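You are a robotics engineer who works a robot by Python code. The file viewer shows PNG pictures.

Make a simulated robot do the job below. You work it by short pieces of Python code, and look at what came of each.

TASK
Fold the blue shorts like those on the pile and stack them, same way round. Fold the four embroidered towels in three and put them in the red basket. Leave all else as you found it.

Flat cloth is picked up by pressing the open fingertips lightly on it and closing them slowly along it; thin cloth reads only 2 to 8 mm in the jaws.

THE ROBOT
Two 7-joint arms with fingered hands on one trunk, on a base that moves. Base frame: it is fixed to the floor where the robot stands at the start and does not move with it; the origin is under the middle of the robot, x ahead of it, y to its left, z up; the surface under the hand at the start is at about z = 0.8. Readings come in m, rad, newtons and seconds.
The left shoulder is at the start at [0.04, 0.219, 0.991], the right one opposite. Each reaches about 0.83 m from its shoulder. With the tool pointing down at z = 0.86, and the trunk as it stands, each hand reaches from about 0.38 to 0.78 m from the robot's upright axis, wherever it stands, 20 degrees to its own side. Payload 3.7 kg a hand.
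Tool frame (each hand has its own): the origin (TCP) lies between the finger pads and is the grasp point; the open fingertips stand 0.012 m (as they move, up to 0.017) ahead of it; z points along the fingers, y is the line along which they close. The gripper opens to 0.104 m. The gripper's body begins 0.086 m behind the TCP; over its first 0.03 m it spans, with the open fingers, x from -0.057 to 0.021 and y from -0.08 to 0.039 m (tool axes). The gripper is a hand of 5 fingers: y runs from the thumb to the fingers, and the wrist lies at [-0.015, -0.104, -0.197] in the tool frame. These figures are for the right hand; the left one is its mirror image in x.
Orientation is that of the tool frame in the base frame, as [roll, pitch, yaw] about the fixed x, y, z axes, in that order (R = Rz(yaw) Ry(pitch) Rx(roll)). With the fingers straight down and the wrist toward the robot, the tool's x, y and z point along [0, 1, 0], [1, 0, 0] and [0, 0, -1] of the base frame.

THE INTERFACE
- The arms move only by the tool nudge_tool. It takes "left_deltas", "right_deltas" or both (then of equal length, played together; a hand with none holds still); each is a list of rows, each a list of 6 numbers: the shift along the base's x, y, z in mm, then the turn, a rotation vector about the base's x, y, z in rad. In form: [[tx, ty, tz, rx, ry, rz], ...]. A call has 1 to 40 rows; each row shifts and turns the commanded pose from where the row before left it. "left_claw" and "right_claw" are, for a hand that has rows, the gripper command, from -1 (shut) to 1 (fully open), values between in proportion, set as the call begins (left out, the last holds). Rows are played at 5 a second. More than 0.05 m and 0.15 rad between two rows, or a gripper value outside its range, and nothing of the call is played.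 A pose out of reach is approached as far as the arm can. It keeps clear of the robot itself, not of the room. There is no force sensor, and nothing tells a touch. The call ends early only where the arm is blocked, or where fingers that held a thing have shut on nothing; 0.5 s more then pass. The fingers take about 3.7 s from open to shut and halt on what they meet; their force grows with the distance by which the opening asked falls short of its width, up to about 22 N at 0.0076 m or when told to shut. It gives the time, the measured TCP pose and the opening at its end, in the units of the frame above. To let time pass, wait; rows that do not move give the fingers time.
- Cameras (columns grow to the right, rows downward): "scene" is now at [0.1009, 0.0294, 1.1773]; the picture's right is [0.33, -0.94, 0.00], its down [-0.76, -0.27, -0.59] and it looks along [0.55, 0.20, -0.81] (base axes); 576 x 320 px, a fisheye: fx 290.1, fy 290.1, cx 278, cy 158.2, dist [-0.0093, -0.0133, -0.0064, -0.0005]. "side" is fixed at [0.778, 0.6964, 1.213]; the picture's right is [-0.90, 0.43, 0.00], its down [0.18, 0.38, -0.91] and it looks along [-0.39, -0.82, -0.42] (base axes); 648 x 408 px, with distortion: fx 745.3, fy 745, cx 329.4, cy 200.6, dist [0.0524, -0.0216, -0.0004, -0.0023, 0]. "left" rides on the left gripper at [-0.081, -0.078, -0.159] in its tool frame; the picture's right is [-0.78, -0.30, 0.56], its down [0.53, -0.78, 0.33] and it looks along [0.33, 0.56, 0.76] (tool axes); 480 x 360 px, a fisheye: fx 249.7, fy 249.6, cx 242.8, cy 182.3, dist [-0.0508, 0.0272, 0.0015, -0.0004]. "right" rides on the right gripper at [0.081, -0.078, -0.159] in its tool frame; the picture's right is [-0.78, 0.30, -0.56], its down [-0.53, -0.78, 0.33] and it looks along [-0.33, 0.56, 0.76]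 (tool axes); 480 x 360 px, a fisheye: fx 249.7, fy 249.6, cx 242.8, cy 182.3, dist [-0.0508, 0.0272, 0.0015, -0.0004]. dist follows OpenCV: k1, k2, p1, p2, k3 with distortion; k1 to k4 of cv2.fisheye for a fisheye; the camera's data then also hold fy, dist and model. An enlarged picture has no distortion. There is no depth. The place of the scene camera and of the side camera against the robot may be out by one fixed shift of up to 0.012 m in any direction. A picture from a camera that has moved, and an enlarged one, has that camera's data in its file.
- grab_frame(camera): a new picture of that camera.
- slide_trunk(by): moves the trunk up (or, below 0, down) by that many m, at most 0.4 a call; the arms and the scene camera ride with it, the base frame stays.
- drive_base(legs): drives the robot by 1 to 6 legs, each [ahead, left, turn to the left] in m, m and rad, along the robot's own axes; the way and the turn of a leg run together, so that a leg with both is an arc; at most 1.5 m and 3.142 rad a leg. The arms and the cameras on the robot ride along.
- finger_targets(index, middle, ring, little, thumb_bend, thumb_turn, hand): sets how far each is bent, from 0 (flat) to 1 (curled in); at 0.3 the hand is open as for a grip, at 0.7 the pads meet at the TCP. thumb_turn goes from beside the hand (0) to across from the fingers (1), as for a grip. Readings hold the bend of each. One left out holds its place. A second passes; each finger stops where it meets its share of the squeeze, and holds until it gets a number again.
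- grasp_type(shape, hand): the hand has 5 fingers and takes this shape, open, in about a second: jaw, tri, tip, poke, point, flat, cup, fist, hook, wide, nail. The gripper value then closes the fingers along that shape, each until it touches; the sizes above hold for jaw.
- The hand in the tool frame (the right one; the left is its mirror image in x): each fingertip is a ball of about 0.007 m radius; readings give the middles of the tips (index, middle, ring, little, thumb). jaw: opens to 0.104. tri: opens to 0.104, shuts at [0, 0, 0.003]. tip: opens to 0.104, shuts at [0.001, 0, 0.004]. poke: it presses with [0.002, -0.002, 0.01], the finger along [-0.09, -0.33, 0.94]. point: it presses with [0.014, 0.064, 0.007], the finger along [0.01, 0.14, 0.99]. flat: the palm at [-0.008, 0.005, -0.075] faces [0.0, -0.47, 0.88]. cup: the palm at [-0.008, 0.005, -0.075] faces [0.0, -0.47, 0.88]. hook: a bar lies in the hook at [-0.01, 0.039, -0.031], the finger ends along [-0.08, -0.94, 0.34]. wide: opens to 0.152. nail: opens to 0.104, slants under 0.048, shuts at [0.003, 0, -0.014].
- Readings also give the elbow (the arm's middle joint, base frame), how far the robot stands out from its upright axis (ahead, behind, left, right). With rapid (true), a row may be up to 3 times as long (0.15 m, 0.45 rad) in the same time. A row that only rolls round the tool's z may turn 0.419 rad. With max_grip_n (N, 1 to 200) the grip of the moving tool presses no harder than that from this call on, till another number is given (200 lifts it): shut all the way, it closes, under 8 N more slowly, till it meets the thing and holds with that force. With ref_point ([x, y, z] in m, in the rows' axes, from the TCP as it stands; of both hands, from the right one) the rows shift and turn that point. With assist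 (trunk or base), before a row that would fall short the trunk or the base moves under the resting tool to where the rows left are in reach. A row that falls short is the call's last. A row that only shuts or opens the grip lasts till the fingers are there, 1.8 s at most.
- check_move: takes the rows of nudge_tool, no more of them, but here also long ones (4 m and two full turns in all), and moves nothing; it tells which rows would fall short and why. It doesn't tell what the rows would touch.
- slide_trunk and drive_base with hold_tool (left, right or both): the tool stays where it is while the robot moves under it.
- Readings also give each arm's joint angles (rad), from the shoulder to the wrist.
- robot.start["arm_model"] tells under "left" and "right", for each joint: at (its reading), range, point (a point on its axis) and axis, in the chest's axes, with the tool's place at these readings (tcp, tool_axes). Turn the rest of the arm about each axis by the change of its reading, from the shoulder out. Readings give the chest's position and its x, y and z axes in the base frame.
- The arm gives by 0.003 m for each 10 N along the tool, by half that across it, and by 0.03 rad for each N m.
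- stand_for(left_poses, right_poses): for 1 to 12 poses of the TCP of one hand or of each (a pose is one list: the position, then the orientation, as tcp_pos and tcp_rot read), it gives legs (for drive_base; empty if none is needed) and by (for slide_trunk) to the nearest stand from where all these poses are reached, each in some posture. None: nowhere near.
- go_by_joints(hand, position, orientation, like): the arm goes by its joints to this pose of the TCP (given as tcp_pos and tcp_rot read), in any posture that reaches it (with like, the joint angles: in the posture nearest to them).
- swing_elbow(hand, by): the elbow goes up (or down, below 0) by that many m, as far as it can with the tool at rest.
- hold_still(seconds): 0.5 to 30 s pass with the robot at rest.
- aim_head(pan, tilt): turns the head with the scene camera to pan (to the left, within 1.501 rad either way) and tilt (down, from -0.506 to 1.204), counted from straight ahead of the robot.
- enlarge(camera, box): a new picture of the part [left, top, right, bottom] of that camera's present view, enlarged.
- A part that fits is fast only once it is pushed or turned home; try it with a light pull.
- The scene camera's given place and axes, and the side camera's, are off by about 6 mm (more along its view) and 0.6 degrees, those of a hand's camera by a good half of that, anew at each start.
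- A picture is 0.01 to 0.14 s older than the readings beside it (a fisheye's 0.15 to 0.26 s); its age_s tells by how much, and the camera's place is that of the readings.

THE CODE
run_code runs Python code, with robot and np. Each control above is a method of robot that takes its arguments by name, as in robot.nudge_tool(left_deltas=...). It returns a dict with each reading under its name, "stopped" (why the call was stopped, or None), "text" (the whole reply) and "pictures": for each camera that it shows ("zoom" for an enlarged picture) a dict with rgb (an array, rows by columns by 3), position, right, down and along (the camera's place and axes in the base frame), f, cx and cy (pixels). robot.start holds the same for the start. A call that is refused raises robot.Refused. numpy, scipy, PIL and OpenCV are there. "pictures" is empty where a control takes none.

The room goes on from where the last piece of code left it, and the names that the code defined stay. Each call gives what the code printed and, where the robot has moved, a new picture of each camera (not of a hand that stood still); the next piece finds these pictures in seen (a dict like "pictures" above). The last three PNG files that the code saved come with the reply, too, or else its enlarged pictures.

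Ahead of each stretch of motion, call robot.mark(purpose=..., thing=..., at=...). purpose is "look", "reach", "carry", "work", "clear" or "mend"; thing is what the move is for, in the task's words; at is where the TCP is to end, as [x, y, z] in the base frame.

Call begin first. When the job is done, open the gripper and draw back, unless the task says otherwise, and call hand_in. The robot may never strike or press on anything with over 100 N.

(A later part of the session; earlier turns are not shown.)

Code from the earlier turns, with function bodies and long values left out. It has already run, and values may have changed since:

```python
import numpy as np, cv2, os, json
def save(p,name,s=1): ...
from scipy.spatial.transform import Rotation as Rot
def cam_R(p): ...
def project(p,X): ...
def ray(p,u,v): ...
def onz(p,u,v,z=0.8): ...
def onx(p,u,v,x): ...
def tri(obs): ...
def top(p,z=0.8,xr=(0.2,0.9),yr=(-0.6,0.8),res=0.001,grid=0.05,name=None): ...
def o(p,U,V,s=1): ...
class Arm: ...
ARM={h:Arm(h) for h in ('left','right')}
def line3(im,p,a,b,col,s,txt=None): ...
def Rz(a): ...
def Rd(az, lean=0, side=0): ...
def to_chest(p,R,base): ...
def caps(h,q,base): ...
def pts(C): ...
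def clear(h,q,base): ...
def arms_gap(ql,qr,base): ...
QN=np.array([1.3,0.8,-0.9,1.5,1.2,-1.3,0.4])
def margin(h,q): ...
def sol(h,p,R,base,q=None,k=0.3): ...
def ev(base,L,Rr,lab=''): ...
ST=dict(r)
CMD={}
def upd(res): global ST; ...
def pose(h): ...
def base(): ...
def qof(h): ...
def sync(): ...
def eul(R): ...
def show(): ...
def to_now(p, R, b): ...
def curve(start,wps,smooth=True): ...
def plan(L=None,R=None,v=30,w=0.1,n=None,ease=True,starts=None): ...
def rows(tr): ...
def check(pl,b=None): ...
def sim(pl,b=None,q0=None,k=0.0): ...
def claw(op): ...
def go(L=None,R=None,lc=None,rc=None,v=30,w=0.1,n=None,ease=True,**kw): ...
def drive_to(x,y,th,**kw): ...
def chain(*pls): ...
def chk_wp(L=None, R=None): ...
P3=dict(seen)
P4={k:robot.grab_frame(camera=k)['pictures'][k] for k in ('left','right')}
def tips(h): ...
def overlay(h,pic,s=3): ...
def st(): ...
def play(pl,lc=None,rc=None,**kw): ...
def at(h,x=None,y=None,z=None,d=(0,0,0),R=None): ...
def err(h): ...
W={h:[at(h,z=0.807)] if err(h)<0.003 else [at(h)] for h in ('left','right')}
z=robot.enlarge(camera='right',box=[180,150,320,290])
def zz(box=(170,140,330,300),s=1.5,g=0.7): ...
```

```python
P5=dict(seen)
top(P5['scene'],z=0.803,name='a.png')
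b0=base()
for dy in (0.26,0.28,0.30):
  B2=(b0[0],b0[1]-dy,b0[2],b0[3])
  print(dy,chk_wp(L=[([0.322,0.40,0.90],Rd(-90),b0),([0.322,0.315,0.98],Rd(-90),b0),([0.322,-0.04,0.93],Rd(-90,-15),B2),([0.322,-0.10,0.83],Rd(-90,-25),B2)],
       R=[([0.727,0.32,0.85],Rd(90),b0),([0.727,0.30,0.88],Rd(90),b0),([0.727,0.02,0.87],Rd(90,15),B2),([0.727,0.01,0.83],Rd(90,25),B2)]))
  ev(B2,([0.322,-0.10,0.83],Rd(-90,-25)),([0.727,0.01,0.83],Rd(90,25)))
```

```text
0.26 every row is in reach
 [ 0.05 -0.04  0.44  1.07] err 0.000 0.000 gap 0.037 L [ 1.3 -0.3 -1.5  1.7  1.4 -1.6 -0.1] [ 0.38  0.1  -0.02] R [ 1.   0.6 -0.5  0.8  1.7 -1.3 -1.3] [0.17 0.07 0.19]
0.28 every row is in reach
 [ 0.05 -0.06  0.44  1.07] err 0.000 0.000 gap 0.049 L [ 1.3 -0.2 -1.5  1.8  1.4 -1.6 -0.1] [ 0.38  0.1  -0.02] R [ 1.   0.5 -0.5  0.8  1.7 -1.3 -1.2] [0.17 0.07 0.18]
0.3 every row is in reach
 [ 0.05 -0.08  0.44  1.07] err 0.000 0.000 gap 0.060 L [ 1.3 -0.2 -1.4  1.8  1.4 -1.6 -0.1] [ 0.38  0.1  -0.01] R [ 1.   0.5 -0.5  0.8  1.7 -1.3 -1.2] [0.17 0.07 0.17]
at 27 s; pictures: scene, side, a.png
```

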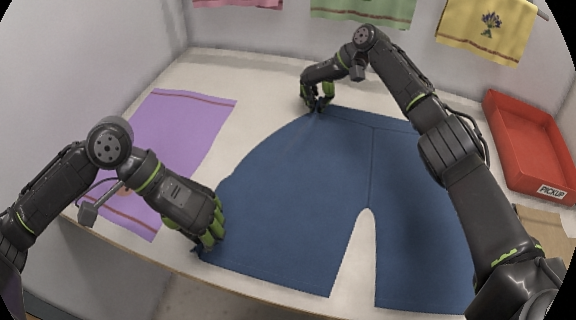

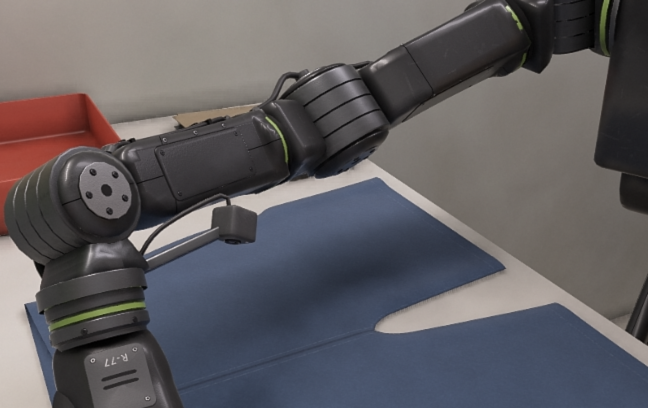

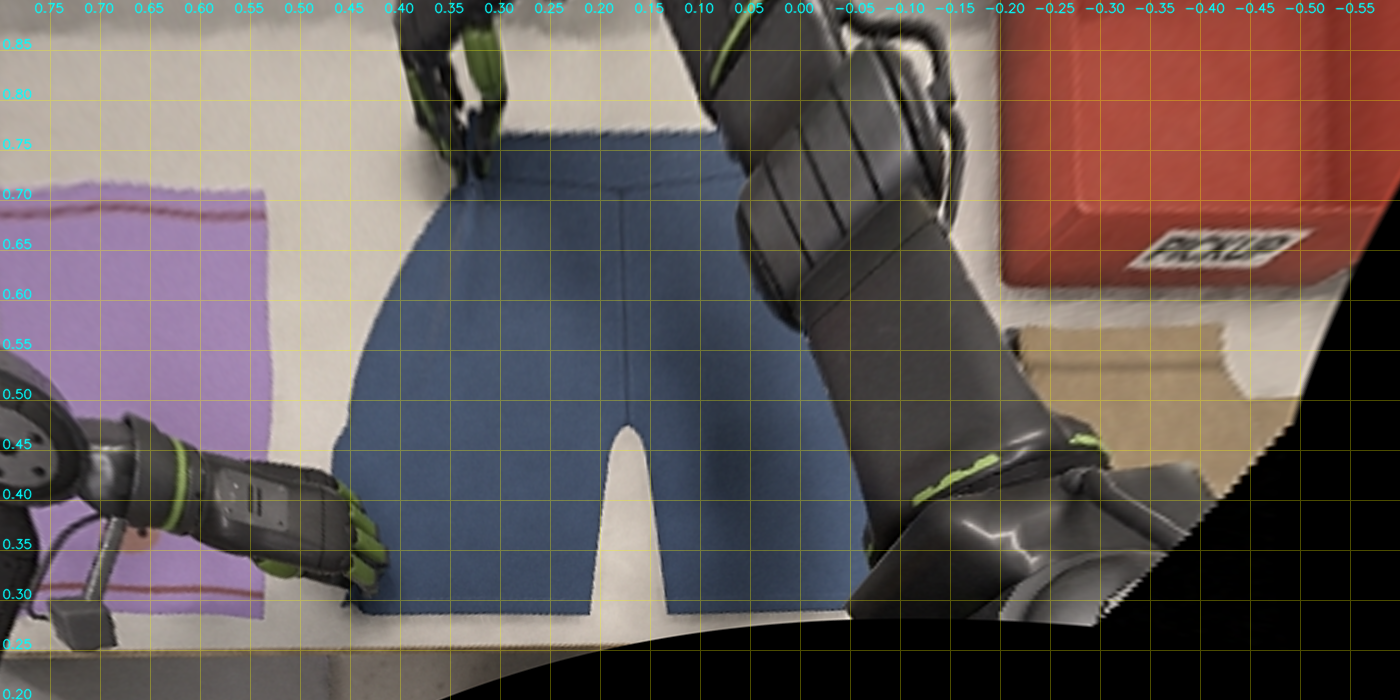

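```python
robot.mark(purpose='work',thing='blue shorts',at=[0.322,-0.10,0.83])
pl=plan(L=[([0.322,0.436,0.84],Rd(-90)),([0.322,0.39,0.915],Rd(-90)),([0.322,0.315,0.975],Rd(-90,-5))],R=[([0.727,0.326,0.835],Rd(90)),([0.727,0.317,0.865],Rd(90)),([0.727,0.30,0.89],Rd(90,5))],v=20)
print(check(pl)); play(pl); show(); st()
```

```text
every row is in reach
t 30.2 base [0.054 0.221 0.442 1.071] out [0.71, 0.39, 0.37, 0.43]
left [0.3216 0.3141 0.9739] cmd-d [-0.4 -0.9 -1.1] az -90 z [-0.    0.08 -1.  ] open 0.0059 q [ 1.44  0.31 -1.05  2.02  1.84 -1.52 -0.28] elb [0.2348, 0.6401, 1.041] clr [0.151 0.182 0.058]
right [0.7264 0.3001 0.8889] cmd-d [-0.6  0.1 -1.1] az 90 z [-0.    0.08 -1.  ] open 0.0 q [ 1.29  0.48 -0.73  0.83  1.48 -1.44 -0.94] elb [0.4922, 0.039, 1.0048] clr [0.162 0.145 0.182]
t 30.2 left z 0.9739 d [-0.4 -0.9 -1.1] rot [-0.004  0.004 -0.003] op 0.0059 tipz [0.0035, 0.0029, 0.0001, -0.0111, 0.001]
 right z 0.8889 d [-0.6  0.1 -1.1] rot [-0.004  0.002 -0.004] op 0.0 tipz [0.0034, 0.0043, 0.001, -0.0119, 0.0033]
at 30 s; pictures: scene, right, left, side
```

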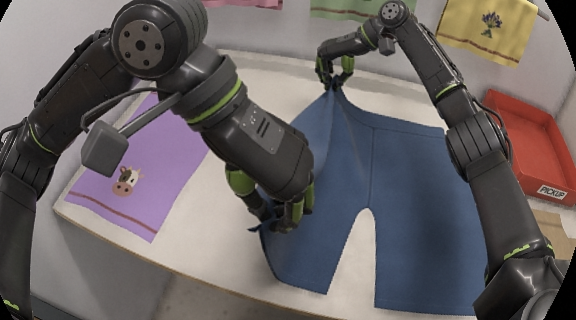

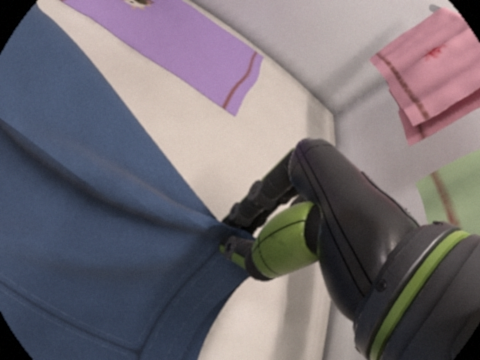

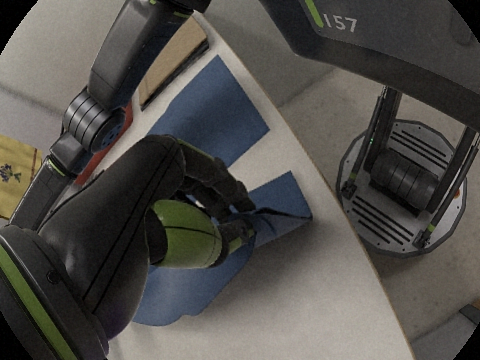

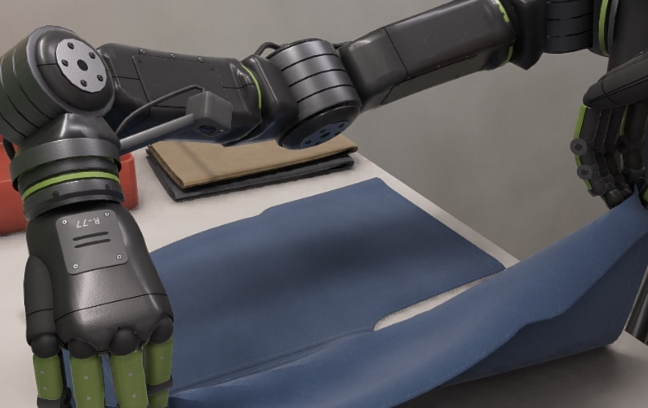

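```python
b=ST['robot x, y, heading']
drive_to(b[0],b[1]-0.265,b[2]); show(); st()
upd(robot.aim_head(pan=-0.3,tilt=0.9));
```

```text
t 33.1 base [ 0.051 -0.044  0.437  1.071] out [0.71, 0.39, 0.37, 0.43]
left [0.3196 0.0496 0.9744] cmd-d [0. 0. 0.] az -90 z [-0.    0.09 -1.  ] open 0.0059 q [ 1.44  0.31 -1.05  2.02  1.84 -1.52 -0.28] elb [0.2343, 0.3759, 1.0419] clr [0.417 0.183 0.058]
right [0.7241 0.0336 0.889 ] cmd-d [0. 0. 0.] az 90 z [ 0.    0.08 -1.  ] open 0.0 q [ 1.28  0.48 -0.73  0.83  1.48 -1.44 -0.94] elb [0.489, -0.226, 1.005] clr [0.165 0.145 0.182]
t 33.1 left z 0.9744 d [0. 0. 0.] rot [0. 0. 0.] op 0.0059 tipz [0.0035, 0.0029, 0.0001, -0.0111, 0.001]
 right z 0.8890 d [0. 0. 0.] rot [0. 0. 0.] op 0.0 tipz [0.0034, 0.0043, 0.001, -0.0119, 0.0033]
at 34 s; pictures: scene, right, left, side
```

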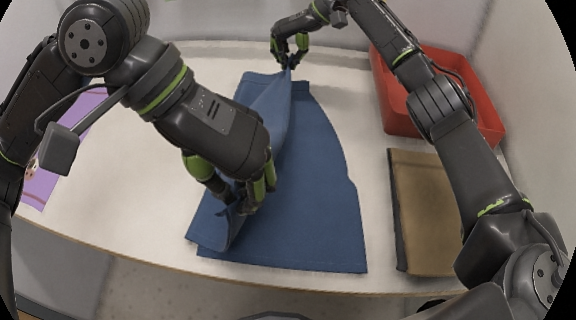

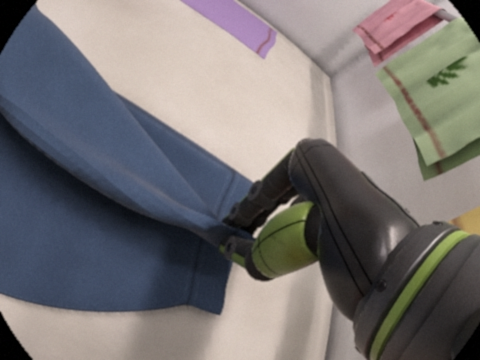

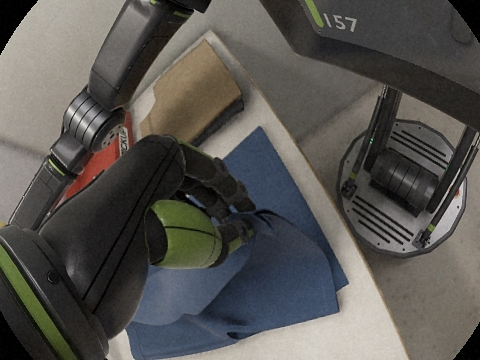

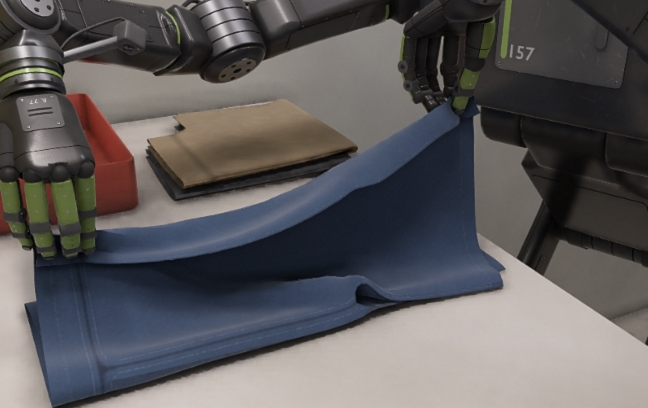

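```python
P6=dict(seen)
top(P6['scene'],z=0.805,xr=(0.2,0.85),yr=(-0.35,0.35),res=0.0007,name='a.png');top(P6['left'],z=0.805,xr=(0.2,0.85),yr=(-0.35,0.35),res=0.0007,name='b.png');top(P6['right'],z=0.805,xr=(0.2,0.85),yr=(-0.35,0.35),res=0.0007,name='c.png');
```

```text
at 34 s; pictures: a.png, b.png, c.png
```

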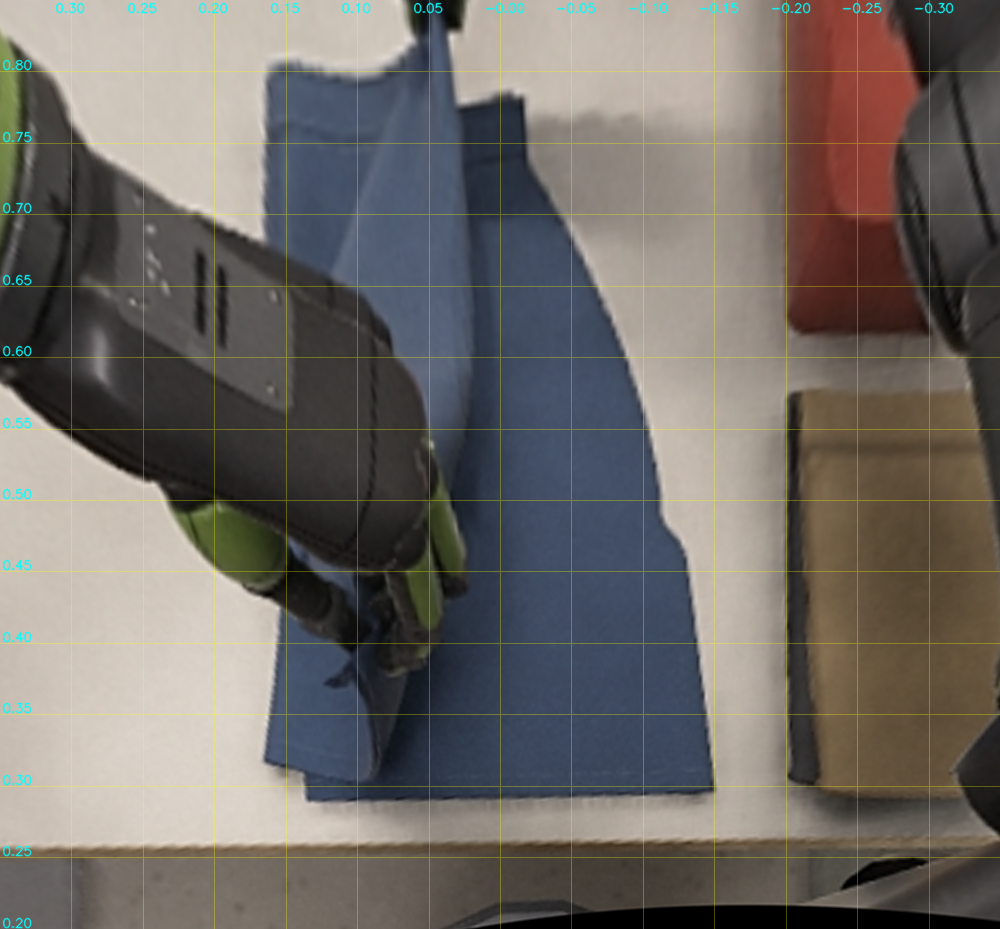

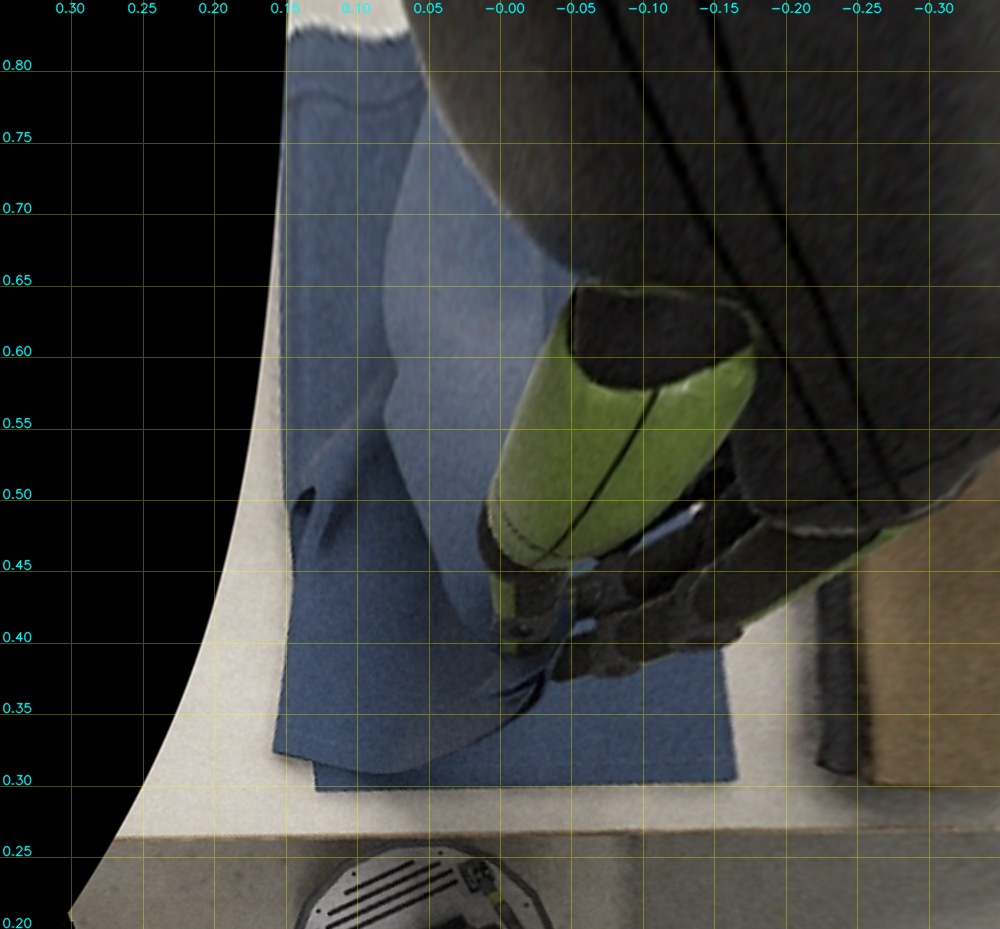

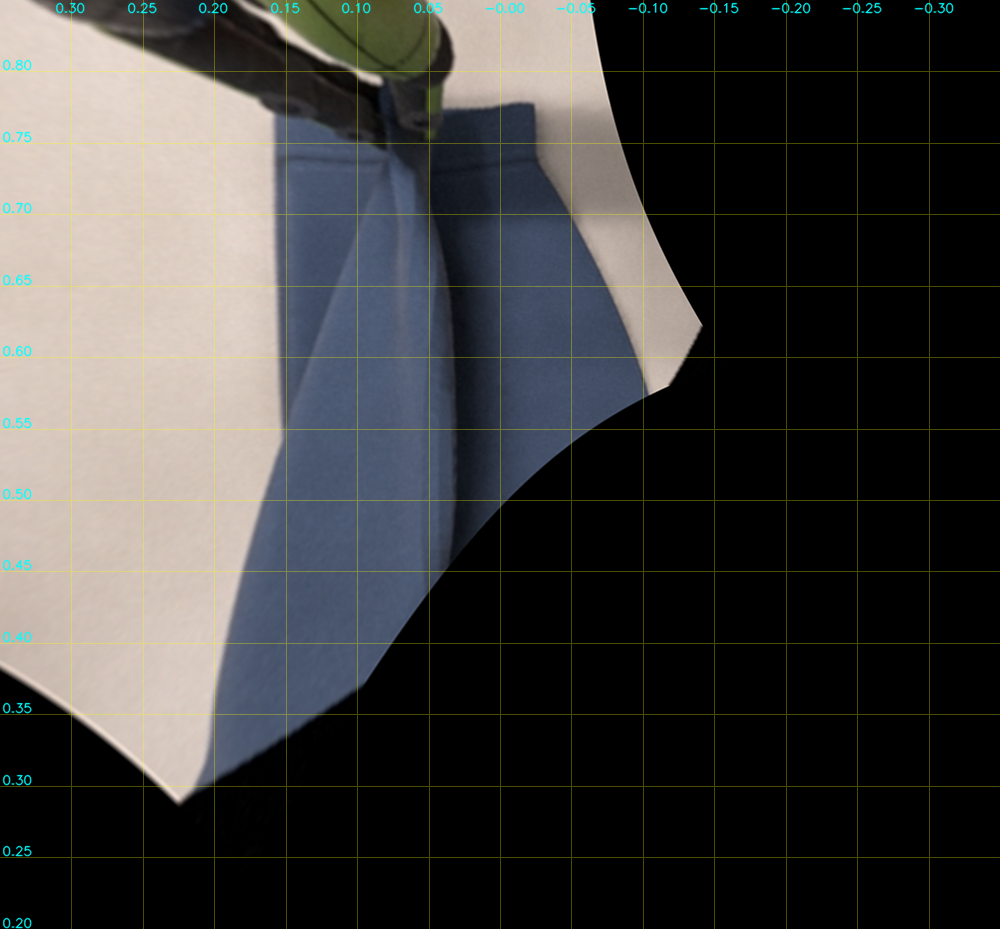

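```python
pl=plan(L=[([0.318,-0.03,0.935],Rd(-90,-12)),([0.317,-0.088,0.865],Rd(-90,-18)),([0.317,-0.092,0.835],Rd(-90,-20))],R=[([0.727,0.03,0.875],Rd(90,12)),([0.729,0.03,0.85],Rd(90,18)),([0.729,0.031,0.833],Rd(90,20))],v=20)
c=check(pl); print(c); sim(pl)
if 'every row' in c: play(pl); show(); st()
```

```text
every row is in reach
 sim left maxerr 0.000 minclr(wall,tab,chest) [ 0.39   0.107 -0.023] margin 0.21 qend [ 1.41 -0.19 -1.51  1.8   1.45 -1.39 -0.03]
 sim right maxerr 0.000 minclr(wall,tab,chest) [0.163 0.078 0.179] margin 0.57 qend [ 1.08  0.5  -0.57  0.79  1.65 -1.3  -1.2 ]
 gap 0.036
t 37.4 base [ 0.052 -0.044  0.437  1.07 ] out [0.7, 0.4, 0.28, 0.44]
left [ 0.3165 -0.0916  0.8348] cmd-d [-0.5  0.4 -0.2] az -90 z [ 0.    0.34 -0.94] open 0.0056 q [ 1.5  -0.18 -1.57  1.81  1.51 -1.31 -0.02] elb [0.3029, 0.232, 1.0479] clr [ 0.389  0.108 -0.024]
right [0.7289 0.0318 0.8335] cmd-d [-0.1  0.8  0.5] az 90 z [ 0.    0.34 -0.94] open 0.0 q [ 1.09  0.51 -0.58  0.8   1.65 -1.3  -1.18] elb [0.4731, -0.2449, 0.9541] clr [0.165 0.081 0.18 ]
t 37.4 left z 0.8348 d [-0.5  0.4 -0.2] rot [ 0.001 -0.002  0.   ] op 0.0056 tipz [0.0035, 0.0029, 0.0001, -0.0111, 0.001]
 right z 0.8335 d [-0.1  0.8  0.5] rot [-0.005 -0.002  0.001] op 0.0 tipz [0.0034, 0.0041, 0.001, -0.0119, 0.0022]
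at 37 s; pictures: scene, right, left, side
```

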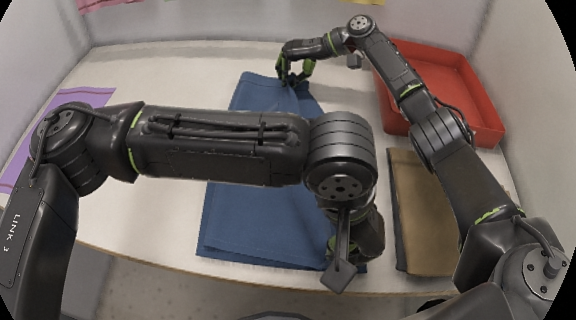

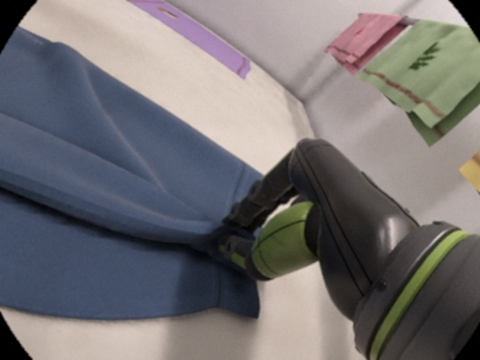

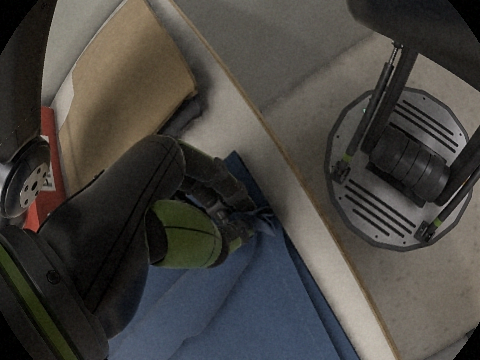

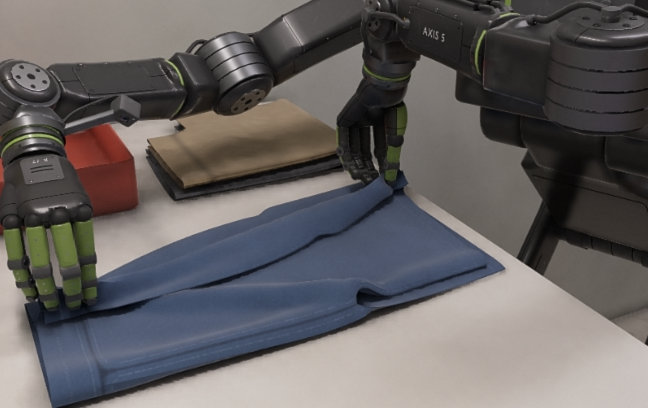

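```python
robot.mark(purpose='clear',thing='blue shorts',at=[0.33,-0.05,0.92])
pl=plan(L=[at('left',d=(0,-0.008,0.003))],R=[at('right',d=(0,-0.008,0.003))],n=5,ease=False); print(check(pl)); play(pl,lc=0.05,rc=0.05); st()
pl=plan(L=[([0.32,-0.10,0.87],Rd(-90,-12)),([0.36,-0.03,0.93],Rd(-80,0))],R=[([0.729,0.02,0.87],Rd(90,15)),([0.70,-0.02,0.93],Rd(80,10))],v=25); print(check(pl)); play(pl); show()
```

```text
every row is in reach
t 38.6 left z 0.8376 d [ 0.   0.6 -0.4] rot [ 0.001 -0.    -0.002] op 0.05 tipz [0.0038, 0.0044, -0.0004, -0.0118, 0.0035]
 right z 0.8361 d [-0.1  0.9  0.1] rot [-0.003 -0.003  0.001] op 0.05 tipz [0.0039, 0.0046, -0.0007, -0.0121, 0.0026]

every row is in reach
t 40.7 base [ 0.051 -0.044  0.437  1.071] out [0.66, 0.39, 0.33, 0.5]
left [ 0.3592 -0.0288  0.93  ] cmd-d [-0.8  1.2  0. ] az -80 z [-0. -0. -1.] open 0.05 q [ 1.58  0.22 -1.39  1.94  1.72 -1.09 -0.12] elb [0.255, 0.35, 1.079] clr [0.443 0.197 0.049]
right [ 0.6998 -0.0197  0.9301] cmd-d [-0.2  0.3  0.1] az 80 z [ 0.03  0.17 -0.98] open 0.05 q [ 1.13  0.73 -0.62  1.27  1.52 -1.39 -0.63] elb [0.4712, -0.3111, 0.9832] clr [0.191 0.123 0.217]
at 41 s; pictures: scene, right, left, side
```

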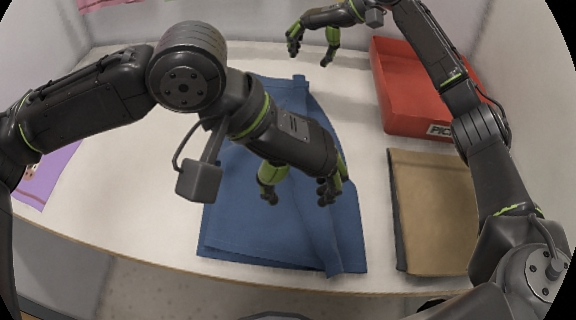

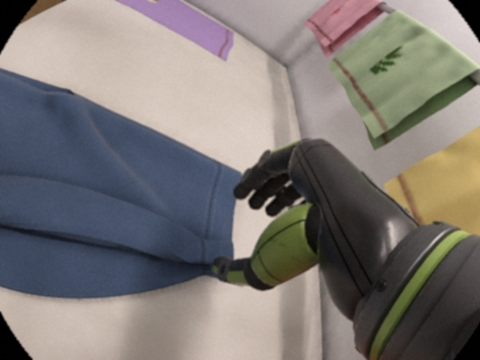

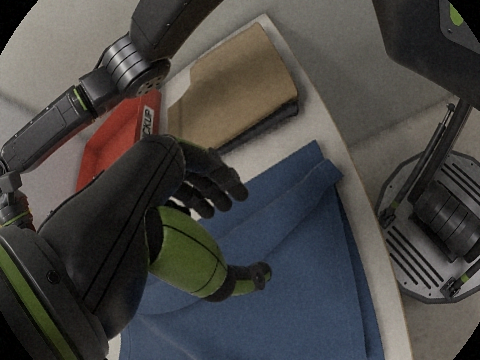

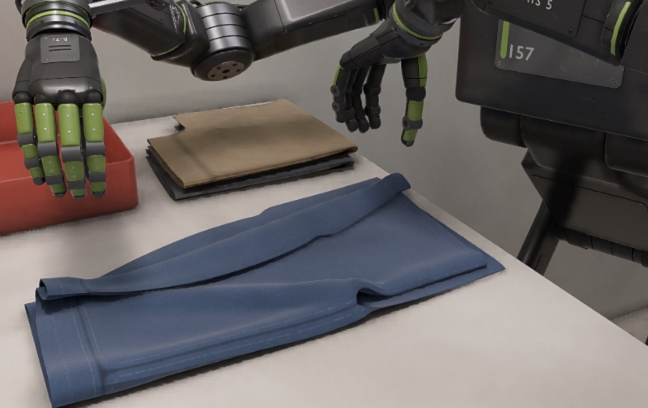

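```python
P7=dict(seen)
Z7=robot.enlarge(camera='side',box=[10,150,520,408])['pictures']['zoom']; 
Z7a=robot.enlarge(camera='side',box=[200,160,440,320])['pictures']['zoom']; save(Z7a,'a.png',2)
a=[top(P7[k],z=0.815,xr=(0.24,0.82),yr=(-0.22,0.22),res=0.0008) for k in ('scene','left','right')]
save(np.hstack(a),'b.png')
Z7r=robot.enlarge(camera='right',box=[0,80,250,330])['pictures']['zoom']; save(Z7r,'c.png',2)
```

```text
at 41 s; pictures: a.png, b.png, c.png
```

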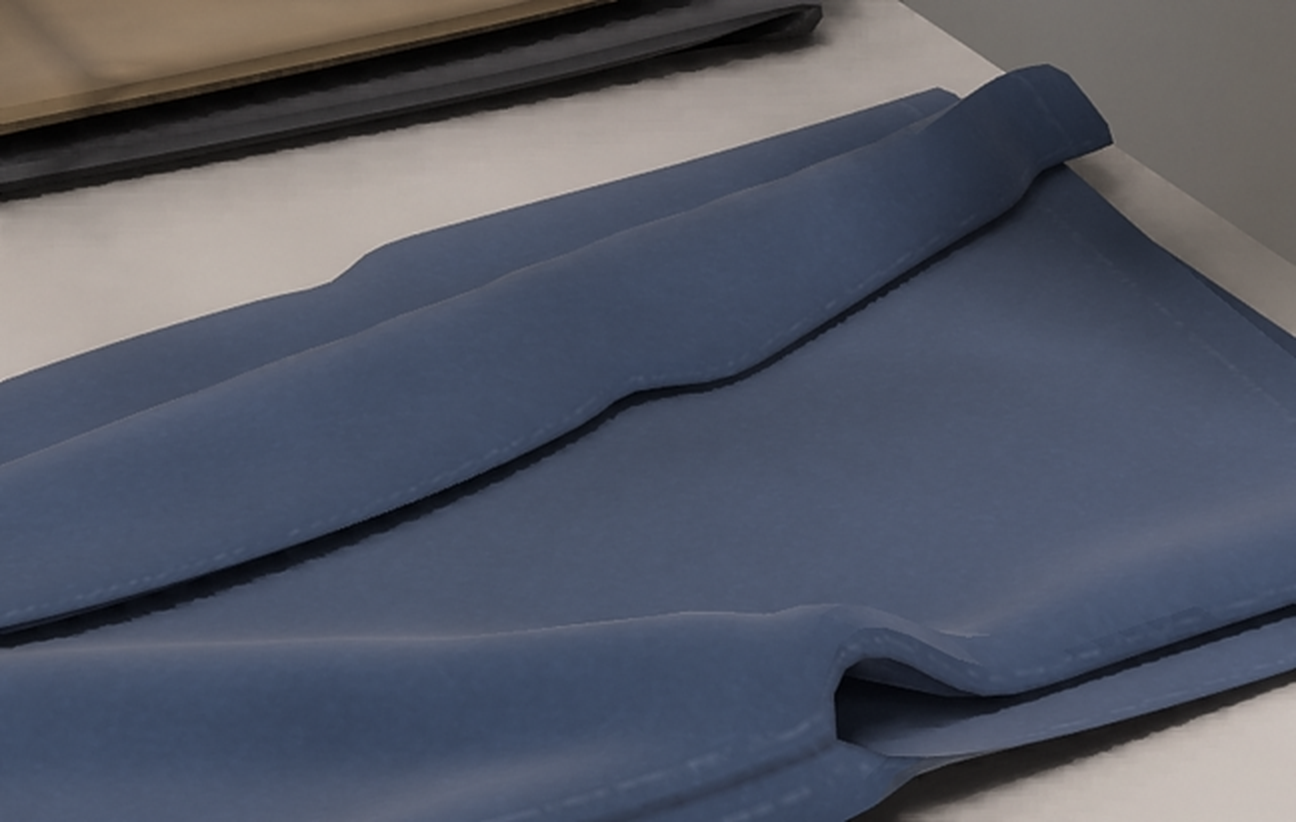

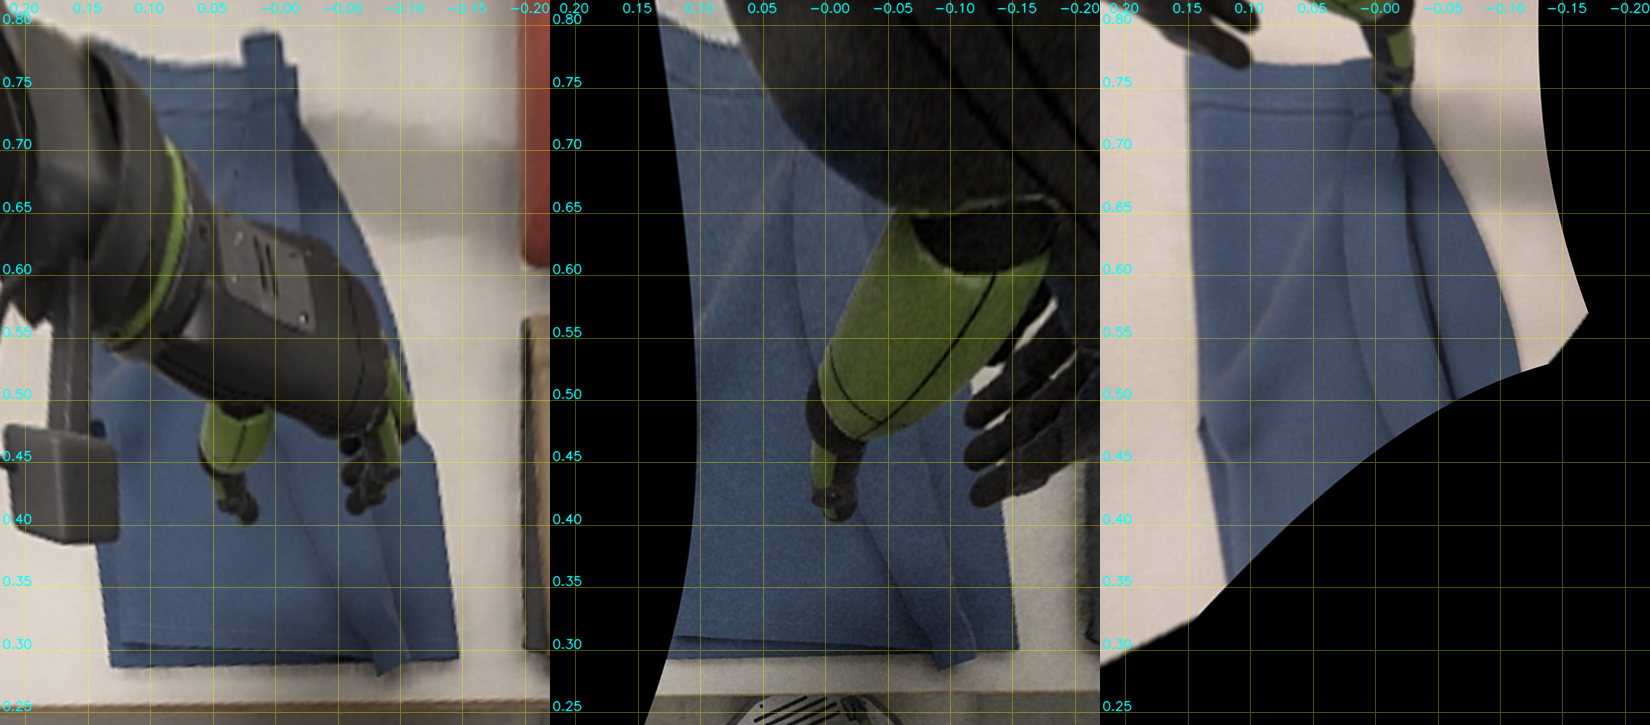

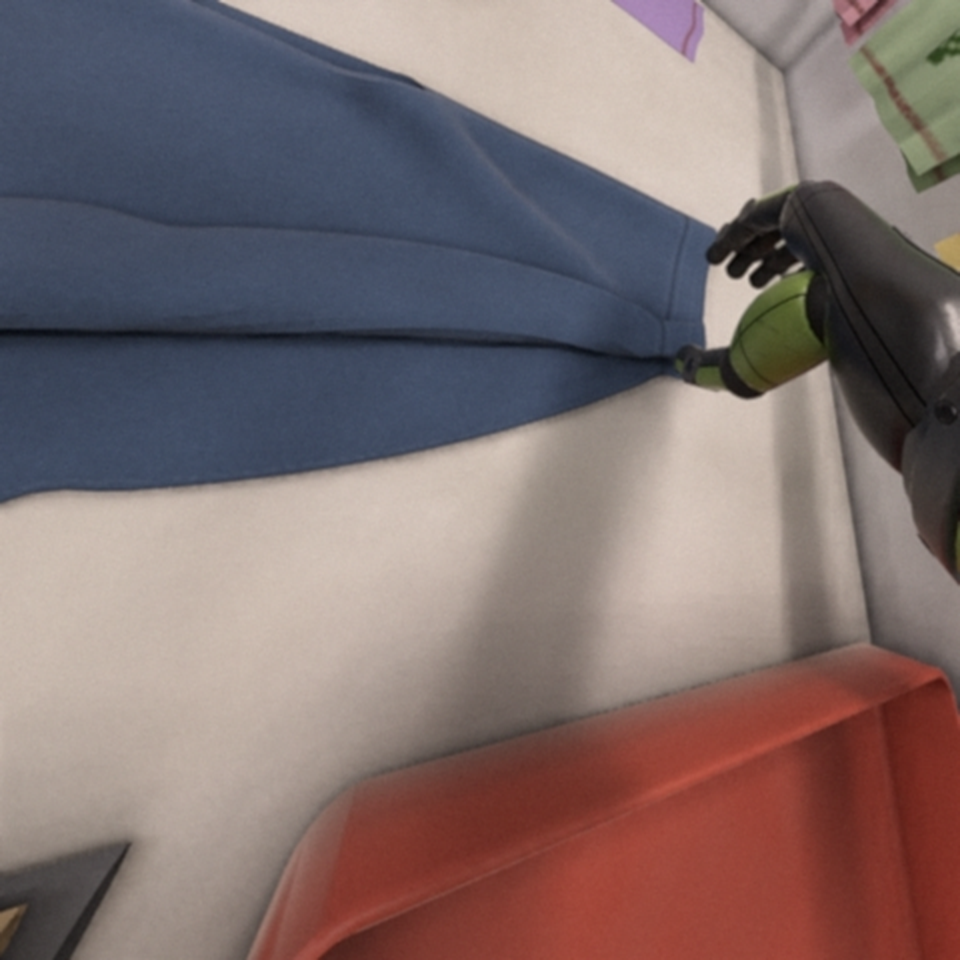

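```python
robot.mark(purpose='mend',thing='blue shorts',at=[0.56,-0.13,0.83])
pl=plan(L=[([0.41,0.06,0.885],Rd(-75)),([0.425,0.08,0.84],Rd(-75)),([0.425,0.08,0.816],Rd(-75))],R=[([0.60,0.03,0.885],Rd(85,0)),([0.565,0.04,0.845],Rd(90)),([0.56,0.04,0.820],Rd(90))],v=25)
c=check(pl); print(c); sim(pl)
if 'every row' in c:
    play(pl,rc=0.012); st()
```

```text
every row is in reach
 sim left maxerr 0.000 minclr(wall,tab,chest) [0.393 0.081 0.051] margin 0.58 qend [ 1.34  0.43 -1.48  1.75  1.67 -1.03 -0.52]
 sim right maxerr 0.000 minclr(wall,tab,chest) [0.191 0.068 0.204] margin 0.59 qend [ 0.91  0.7  -0.79  1.71  1.35 -1.31 -0.39]
 gap 0.051
t 43.9 left z 0.8179 d [-0.1  0.8  1.9] rot [-0.008 -0.002 -0.004] op 0.05 tipz [0.0038, 0.0044, -0.0004, -0.0118, 0.0035]
 right z 0.8199 d [ 0.1  0.3 -0.1] rot [-0.002 -0.002 -0.002] op 0.0119 tipz [0.0035, 0.0037, 0.0001, -0.0123, 0.0026]
at 44 s; pictures: scene, right, left, side
```

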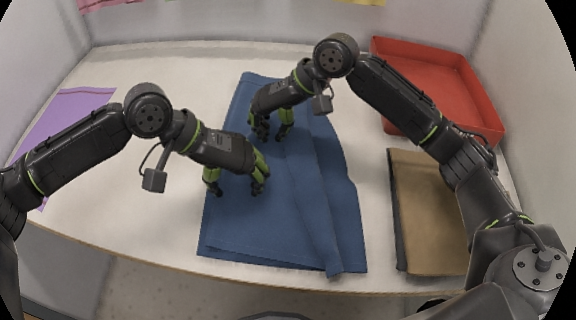

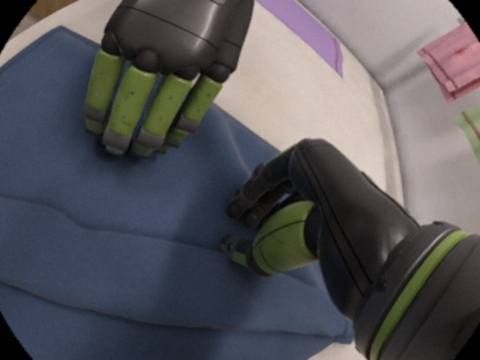

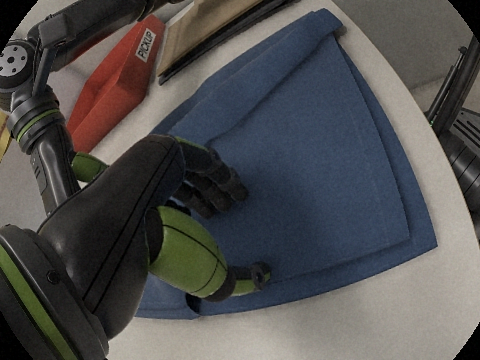

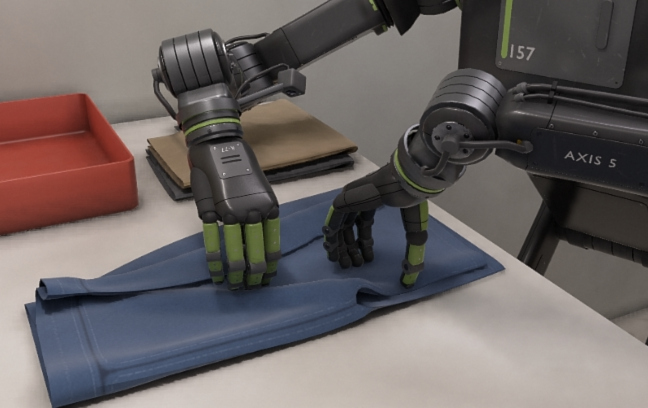

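```python
pl=plan(R=[([0.558,0.02,0.8185],Rd(90)),([0.553,-0.03,0.8185],Rd(90)),([0.548,-0.075,0.820],Rd(90))],v=14)
c=check(pl); print(c)
if 'every row' in c: play(pl); st()
```

```text
every row is in reach
t 46.5 left z 0.8180 d [0.2 0.8 2. ] rot [-0.008 -0.004 -0.002] op 0.05 tipz [0.0038, 0.0044, -0.0004, -0.0118, 0.0035]
 right z 0.8205 d [0.7 0.2 0.5] rot [-0.002 -0.002 -0.   ] op 0.0119 tipz [0.0035, 0.0037, 0.0001, -0.0123, 0.0026]
at 47 s; pictures: scene, right, side
```

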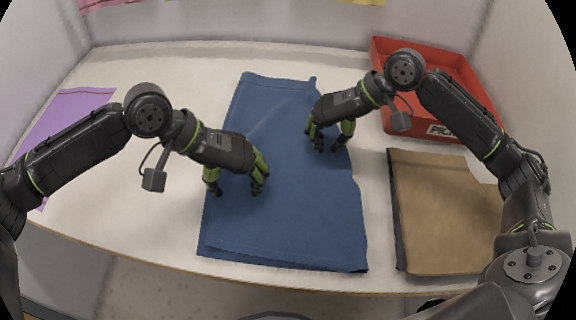

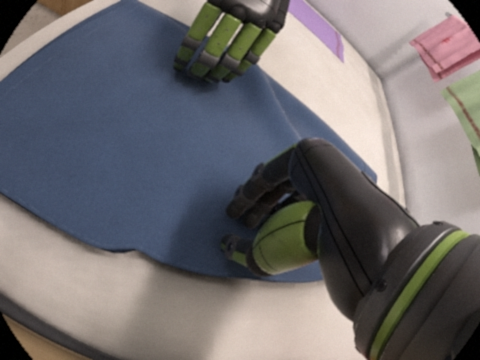

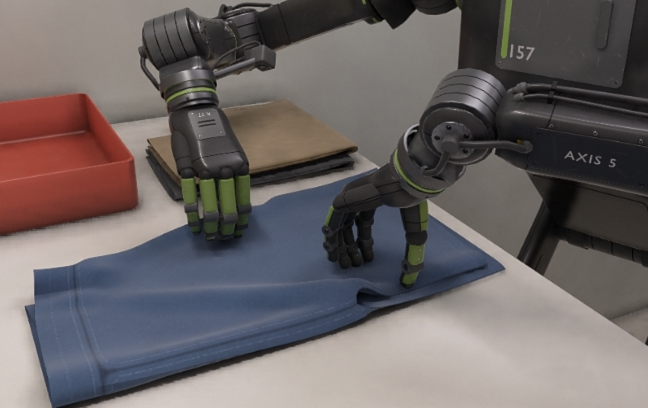

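```python
a=[top(p,z=0.0,xr=(-1.2,0.6),yr=(-0.9,1.2),res=0.003,grid=0.2) for p in (P3['left'],P7['left'])]
save(np.clip((np.hstack(a)/255.)**0.7*255,0,255).astype(np.uint8),'a.png')
def evalpath(b,L,Rr,verbose=False):
    out=[]; Q={}
    for h,W in (('left',L),('right',Rr)):
        q=QN.copy(); Q[h]=[]; E=[];C=[];M=[]
        for i,(p,R) in enumerate(W):
            pc,Rc=to_chest(p,R,b); q,e=ARM[h].ik(pc,Rc,q,pull=QN if i==0 else None,k=0.3); Q[h].append(q); E.append(e); C.append(clear(h,q,b)); M.append(margin(h,q).min())
            if verbose: print('  ',h,i,np.round(q,2),'e %.3f'%e,np.round(C[-1],3))
        out+= [max(E),*np.min(C,0),min(M)]
    out.append(min(arms_gap(a,c,b) for a,c in zip(Q['left'],Q['right'])))
    return np.array(out)
def RL(az,lean):  # yaw by az, then lean about the base y axis (fingers point ahead)
    return Rot.from_euler('y',-lean,degrees=True).as_matrix()@Rd(az)
WP=[(0.50,0.0,0.815,0),(0.50,0,0.95,15),(0.51,-0.05,1.10,35),(0.57,-0.357,1.10,40),(0.45,-0.357,0.95,38),(0.325,-0.357,0.86,35)]
L=[([x,0.115+dy,z],RL(-20,l)) for x,dy,z,l in WP]; Rr=[([x,-0.085+dy,z],RL(0,l)) for x,dy,z,l in WP]
for b in [(-0.1,0,-0.45,1.07),(-0.05,0,-0.45,1.07),(-0.08,-0.05,-0.3,1.07),(-0.08,-0.1,-0.2,1.07),(-0.08,-0.05,-0.3,1.15),(-0.08,0,-0.3,1.15),(-0.1,-0.05,-0.2,1.15),(-0.05,0,-0.45,1.15)]:
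    print(b,np.round(evalpath(b,L,Rr),3))
```

```text
(-0.1, 0, -0.45, 1.07) [ 0.     0.247  0.009  0.065  0.095  0.    -0.011  0.08   0.079  0.143  0.019]
(-0.05, 0, -0.45, 1.07) [ 0.     0.247 -0.043 -0.003  0.127  0.    -0.011  0.08   0.09   0.29   0.019]
(-0.08, -0.05, -0.3, 1.07) [ 0.     0.247  0.08   0.038  0.06   0.    -0.075  0.08   0.092  0.296  0.019]
(-0.08, -0.1, -0.2, 1.07) [ 0.     0.247  0.08   0.021  0.062  0.    -0.132  0.08   0.092  0.165  0.019]
(-0.08, -0.05, -0.3, 1.15) [ 0.     0.247  0.069  0.038  0.198  0.    -0.058  0.08   0.076  0.274  0.019]
(-0.08, 0, -0.3, 1.15) [ 0.     0.247  0.08   0.049  0.216  0.    -0.01   0.08   0.092  0.402  0.019]
(-0.1, -0.05, -0.2, 1.15) [ 0.     0.247  0.08   0.049  0.301  0.    -0.069  0.08   0.089  0.367  0.019]
(-0.05, 0, -0.45, 1.15) [0.    0.247 0.031 0.017 0.102 0.    0.    0.08  0.074 0.275 0.019]
at 47 s; pictures: a.png
```

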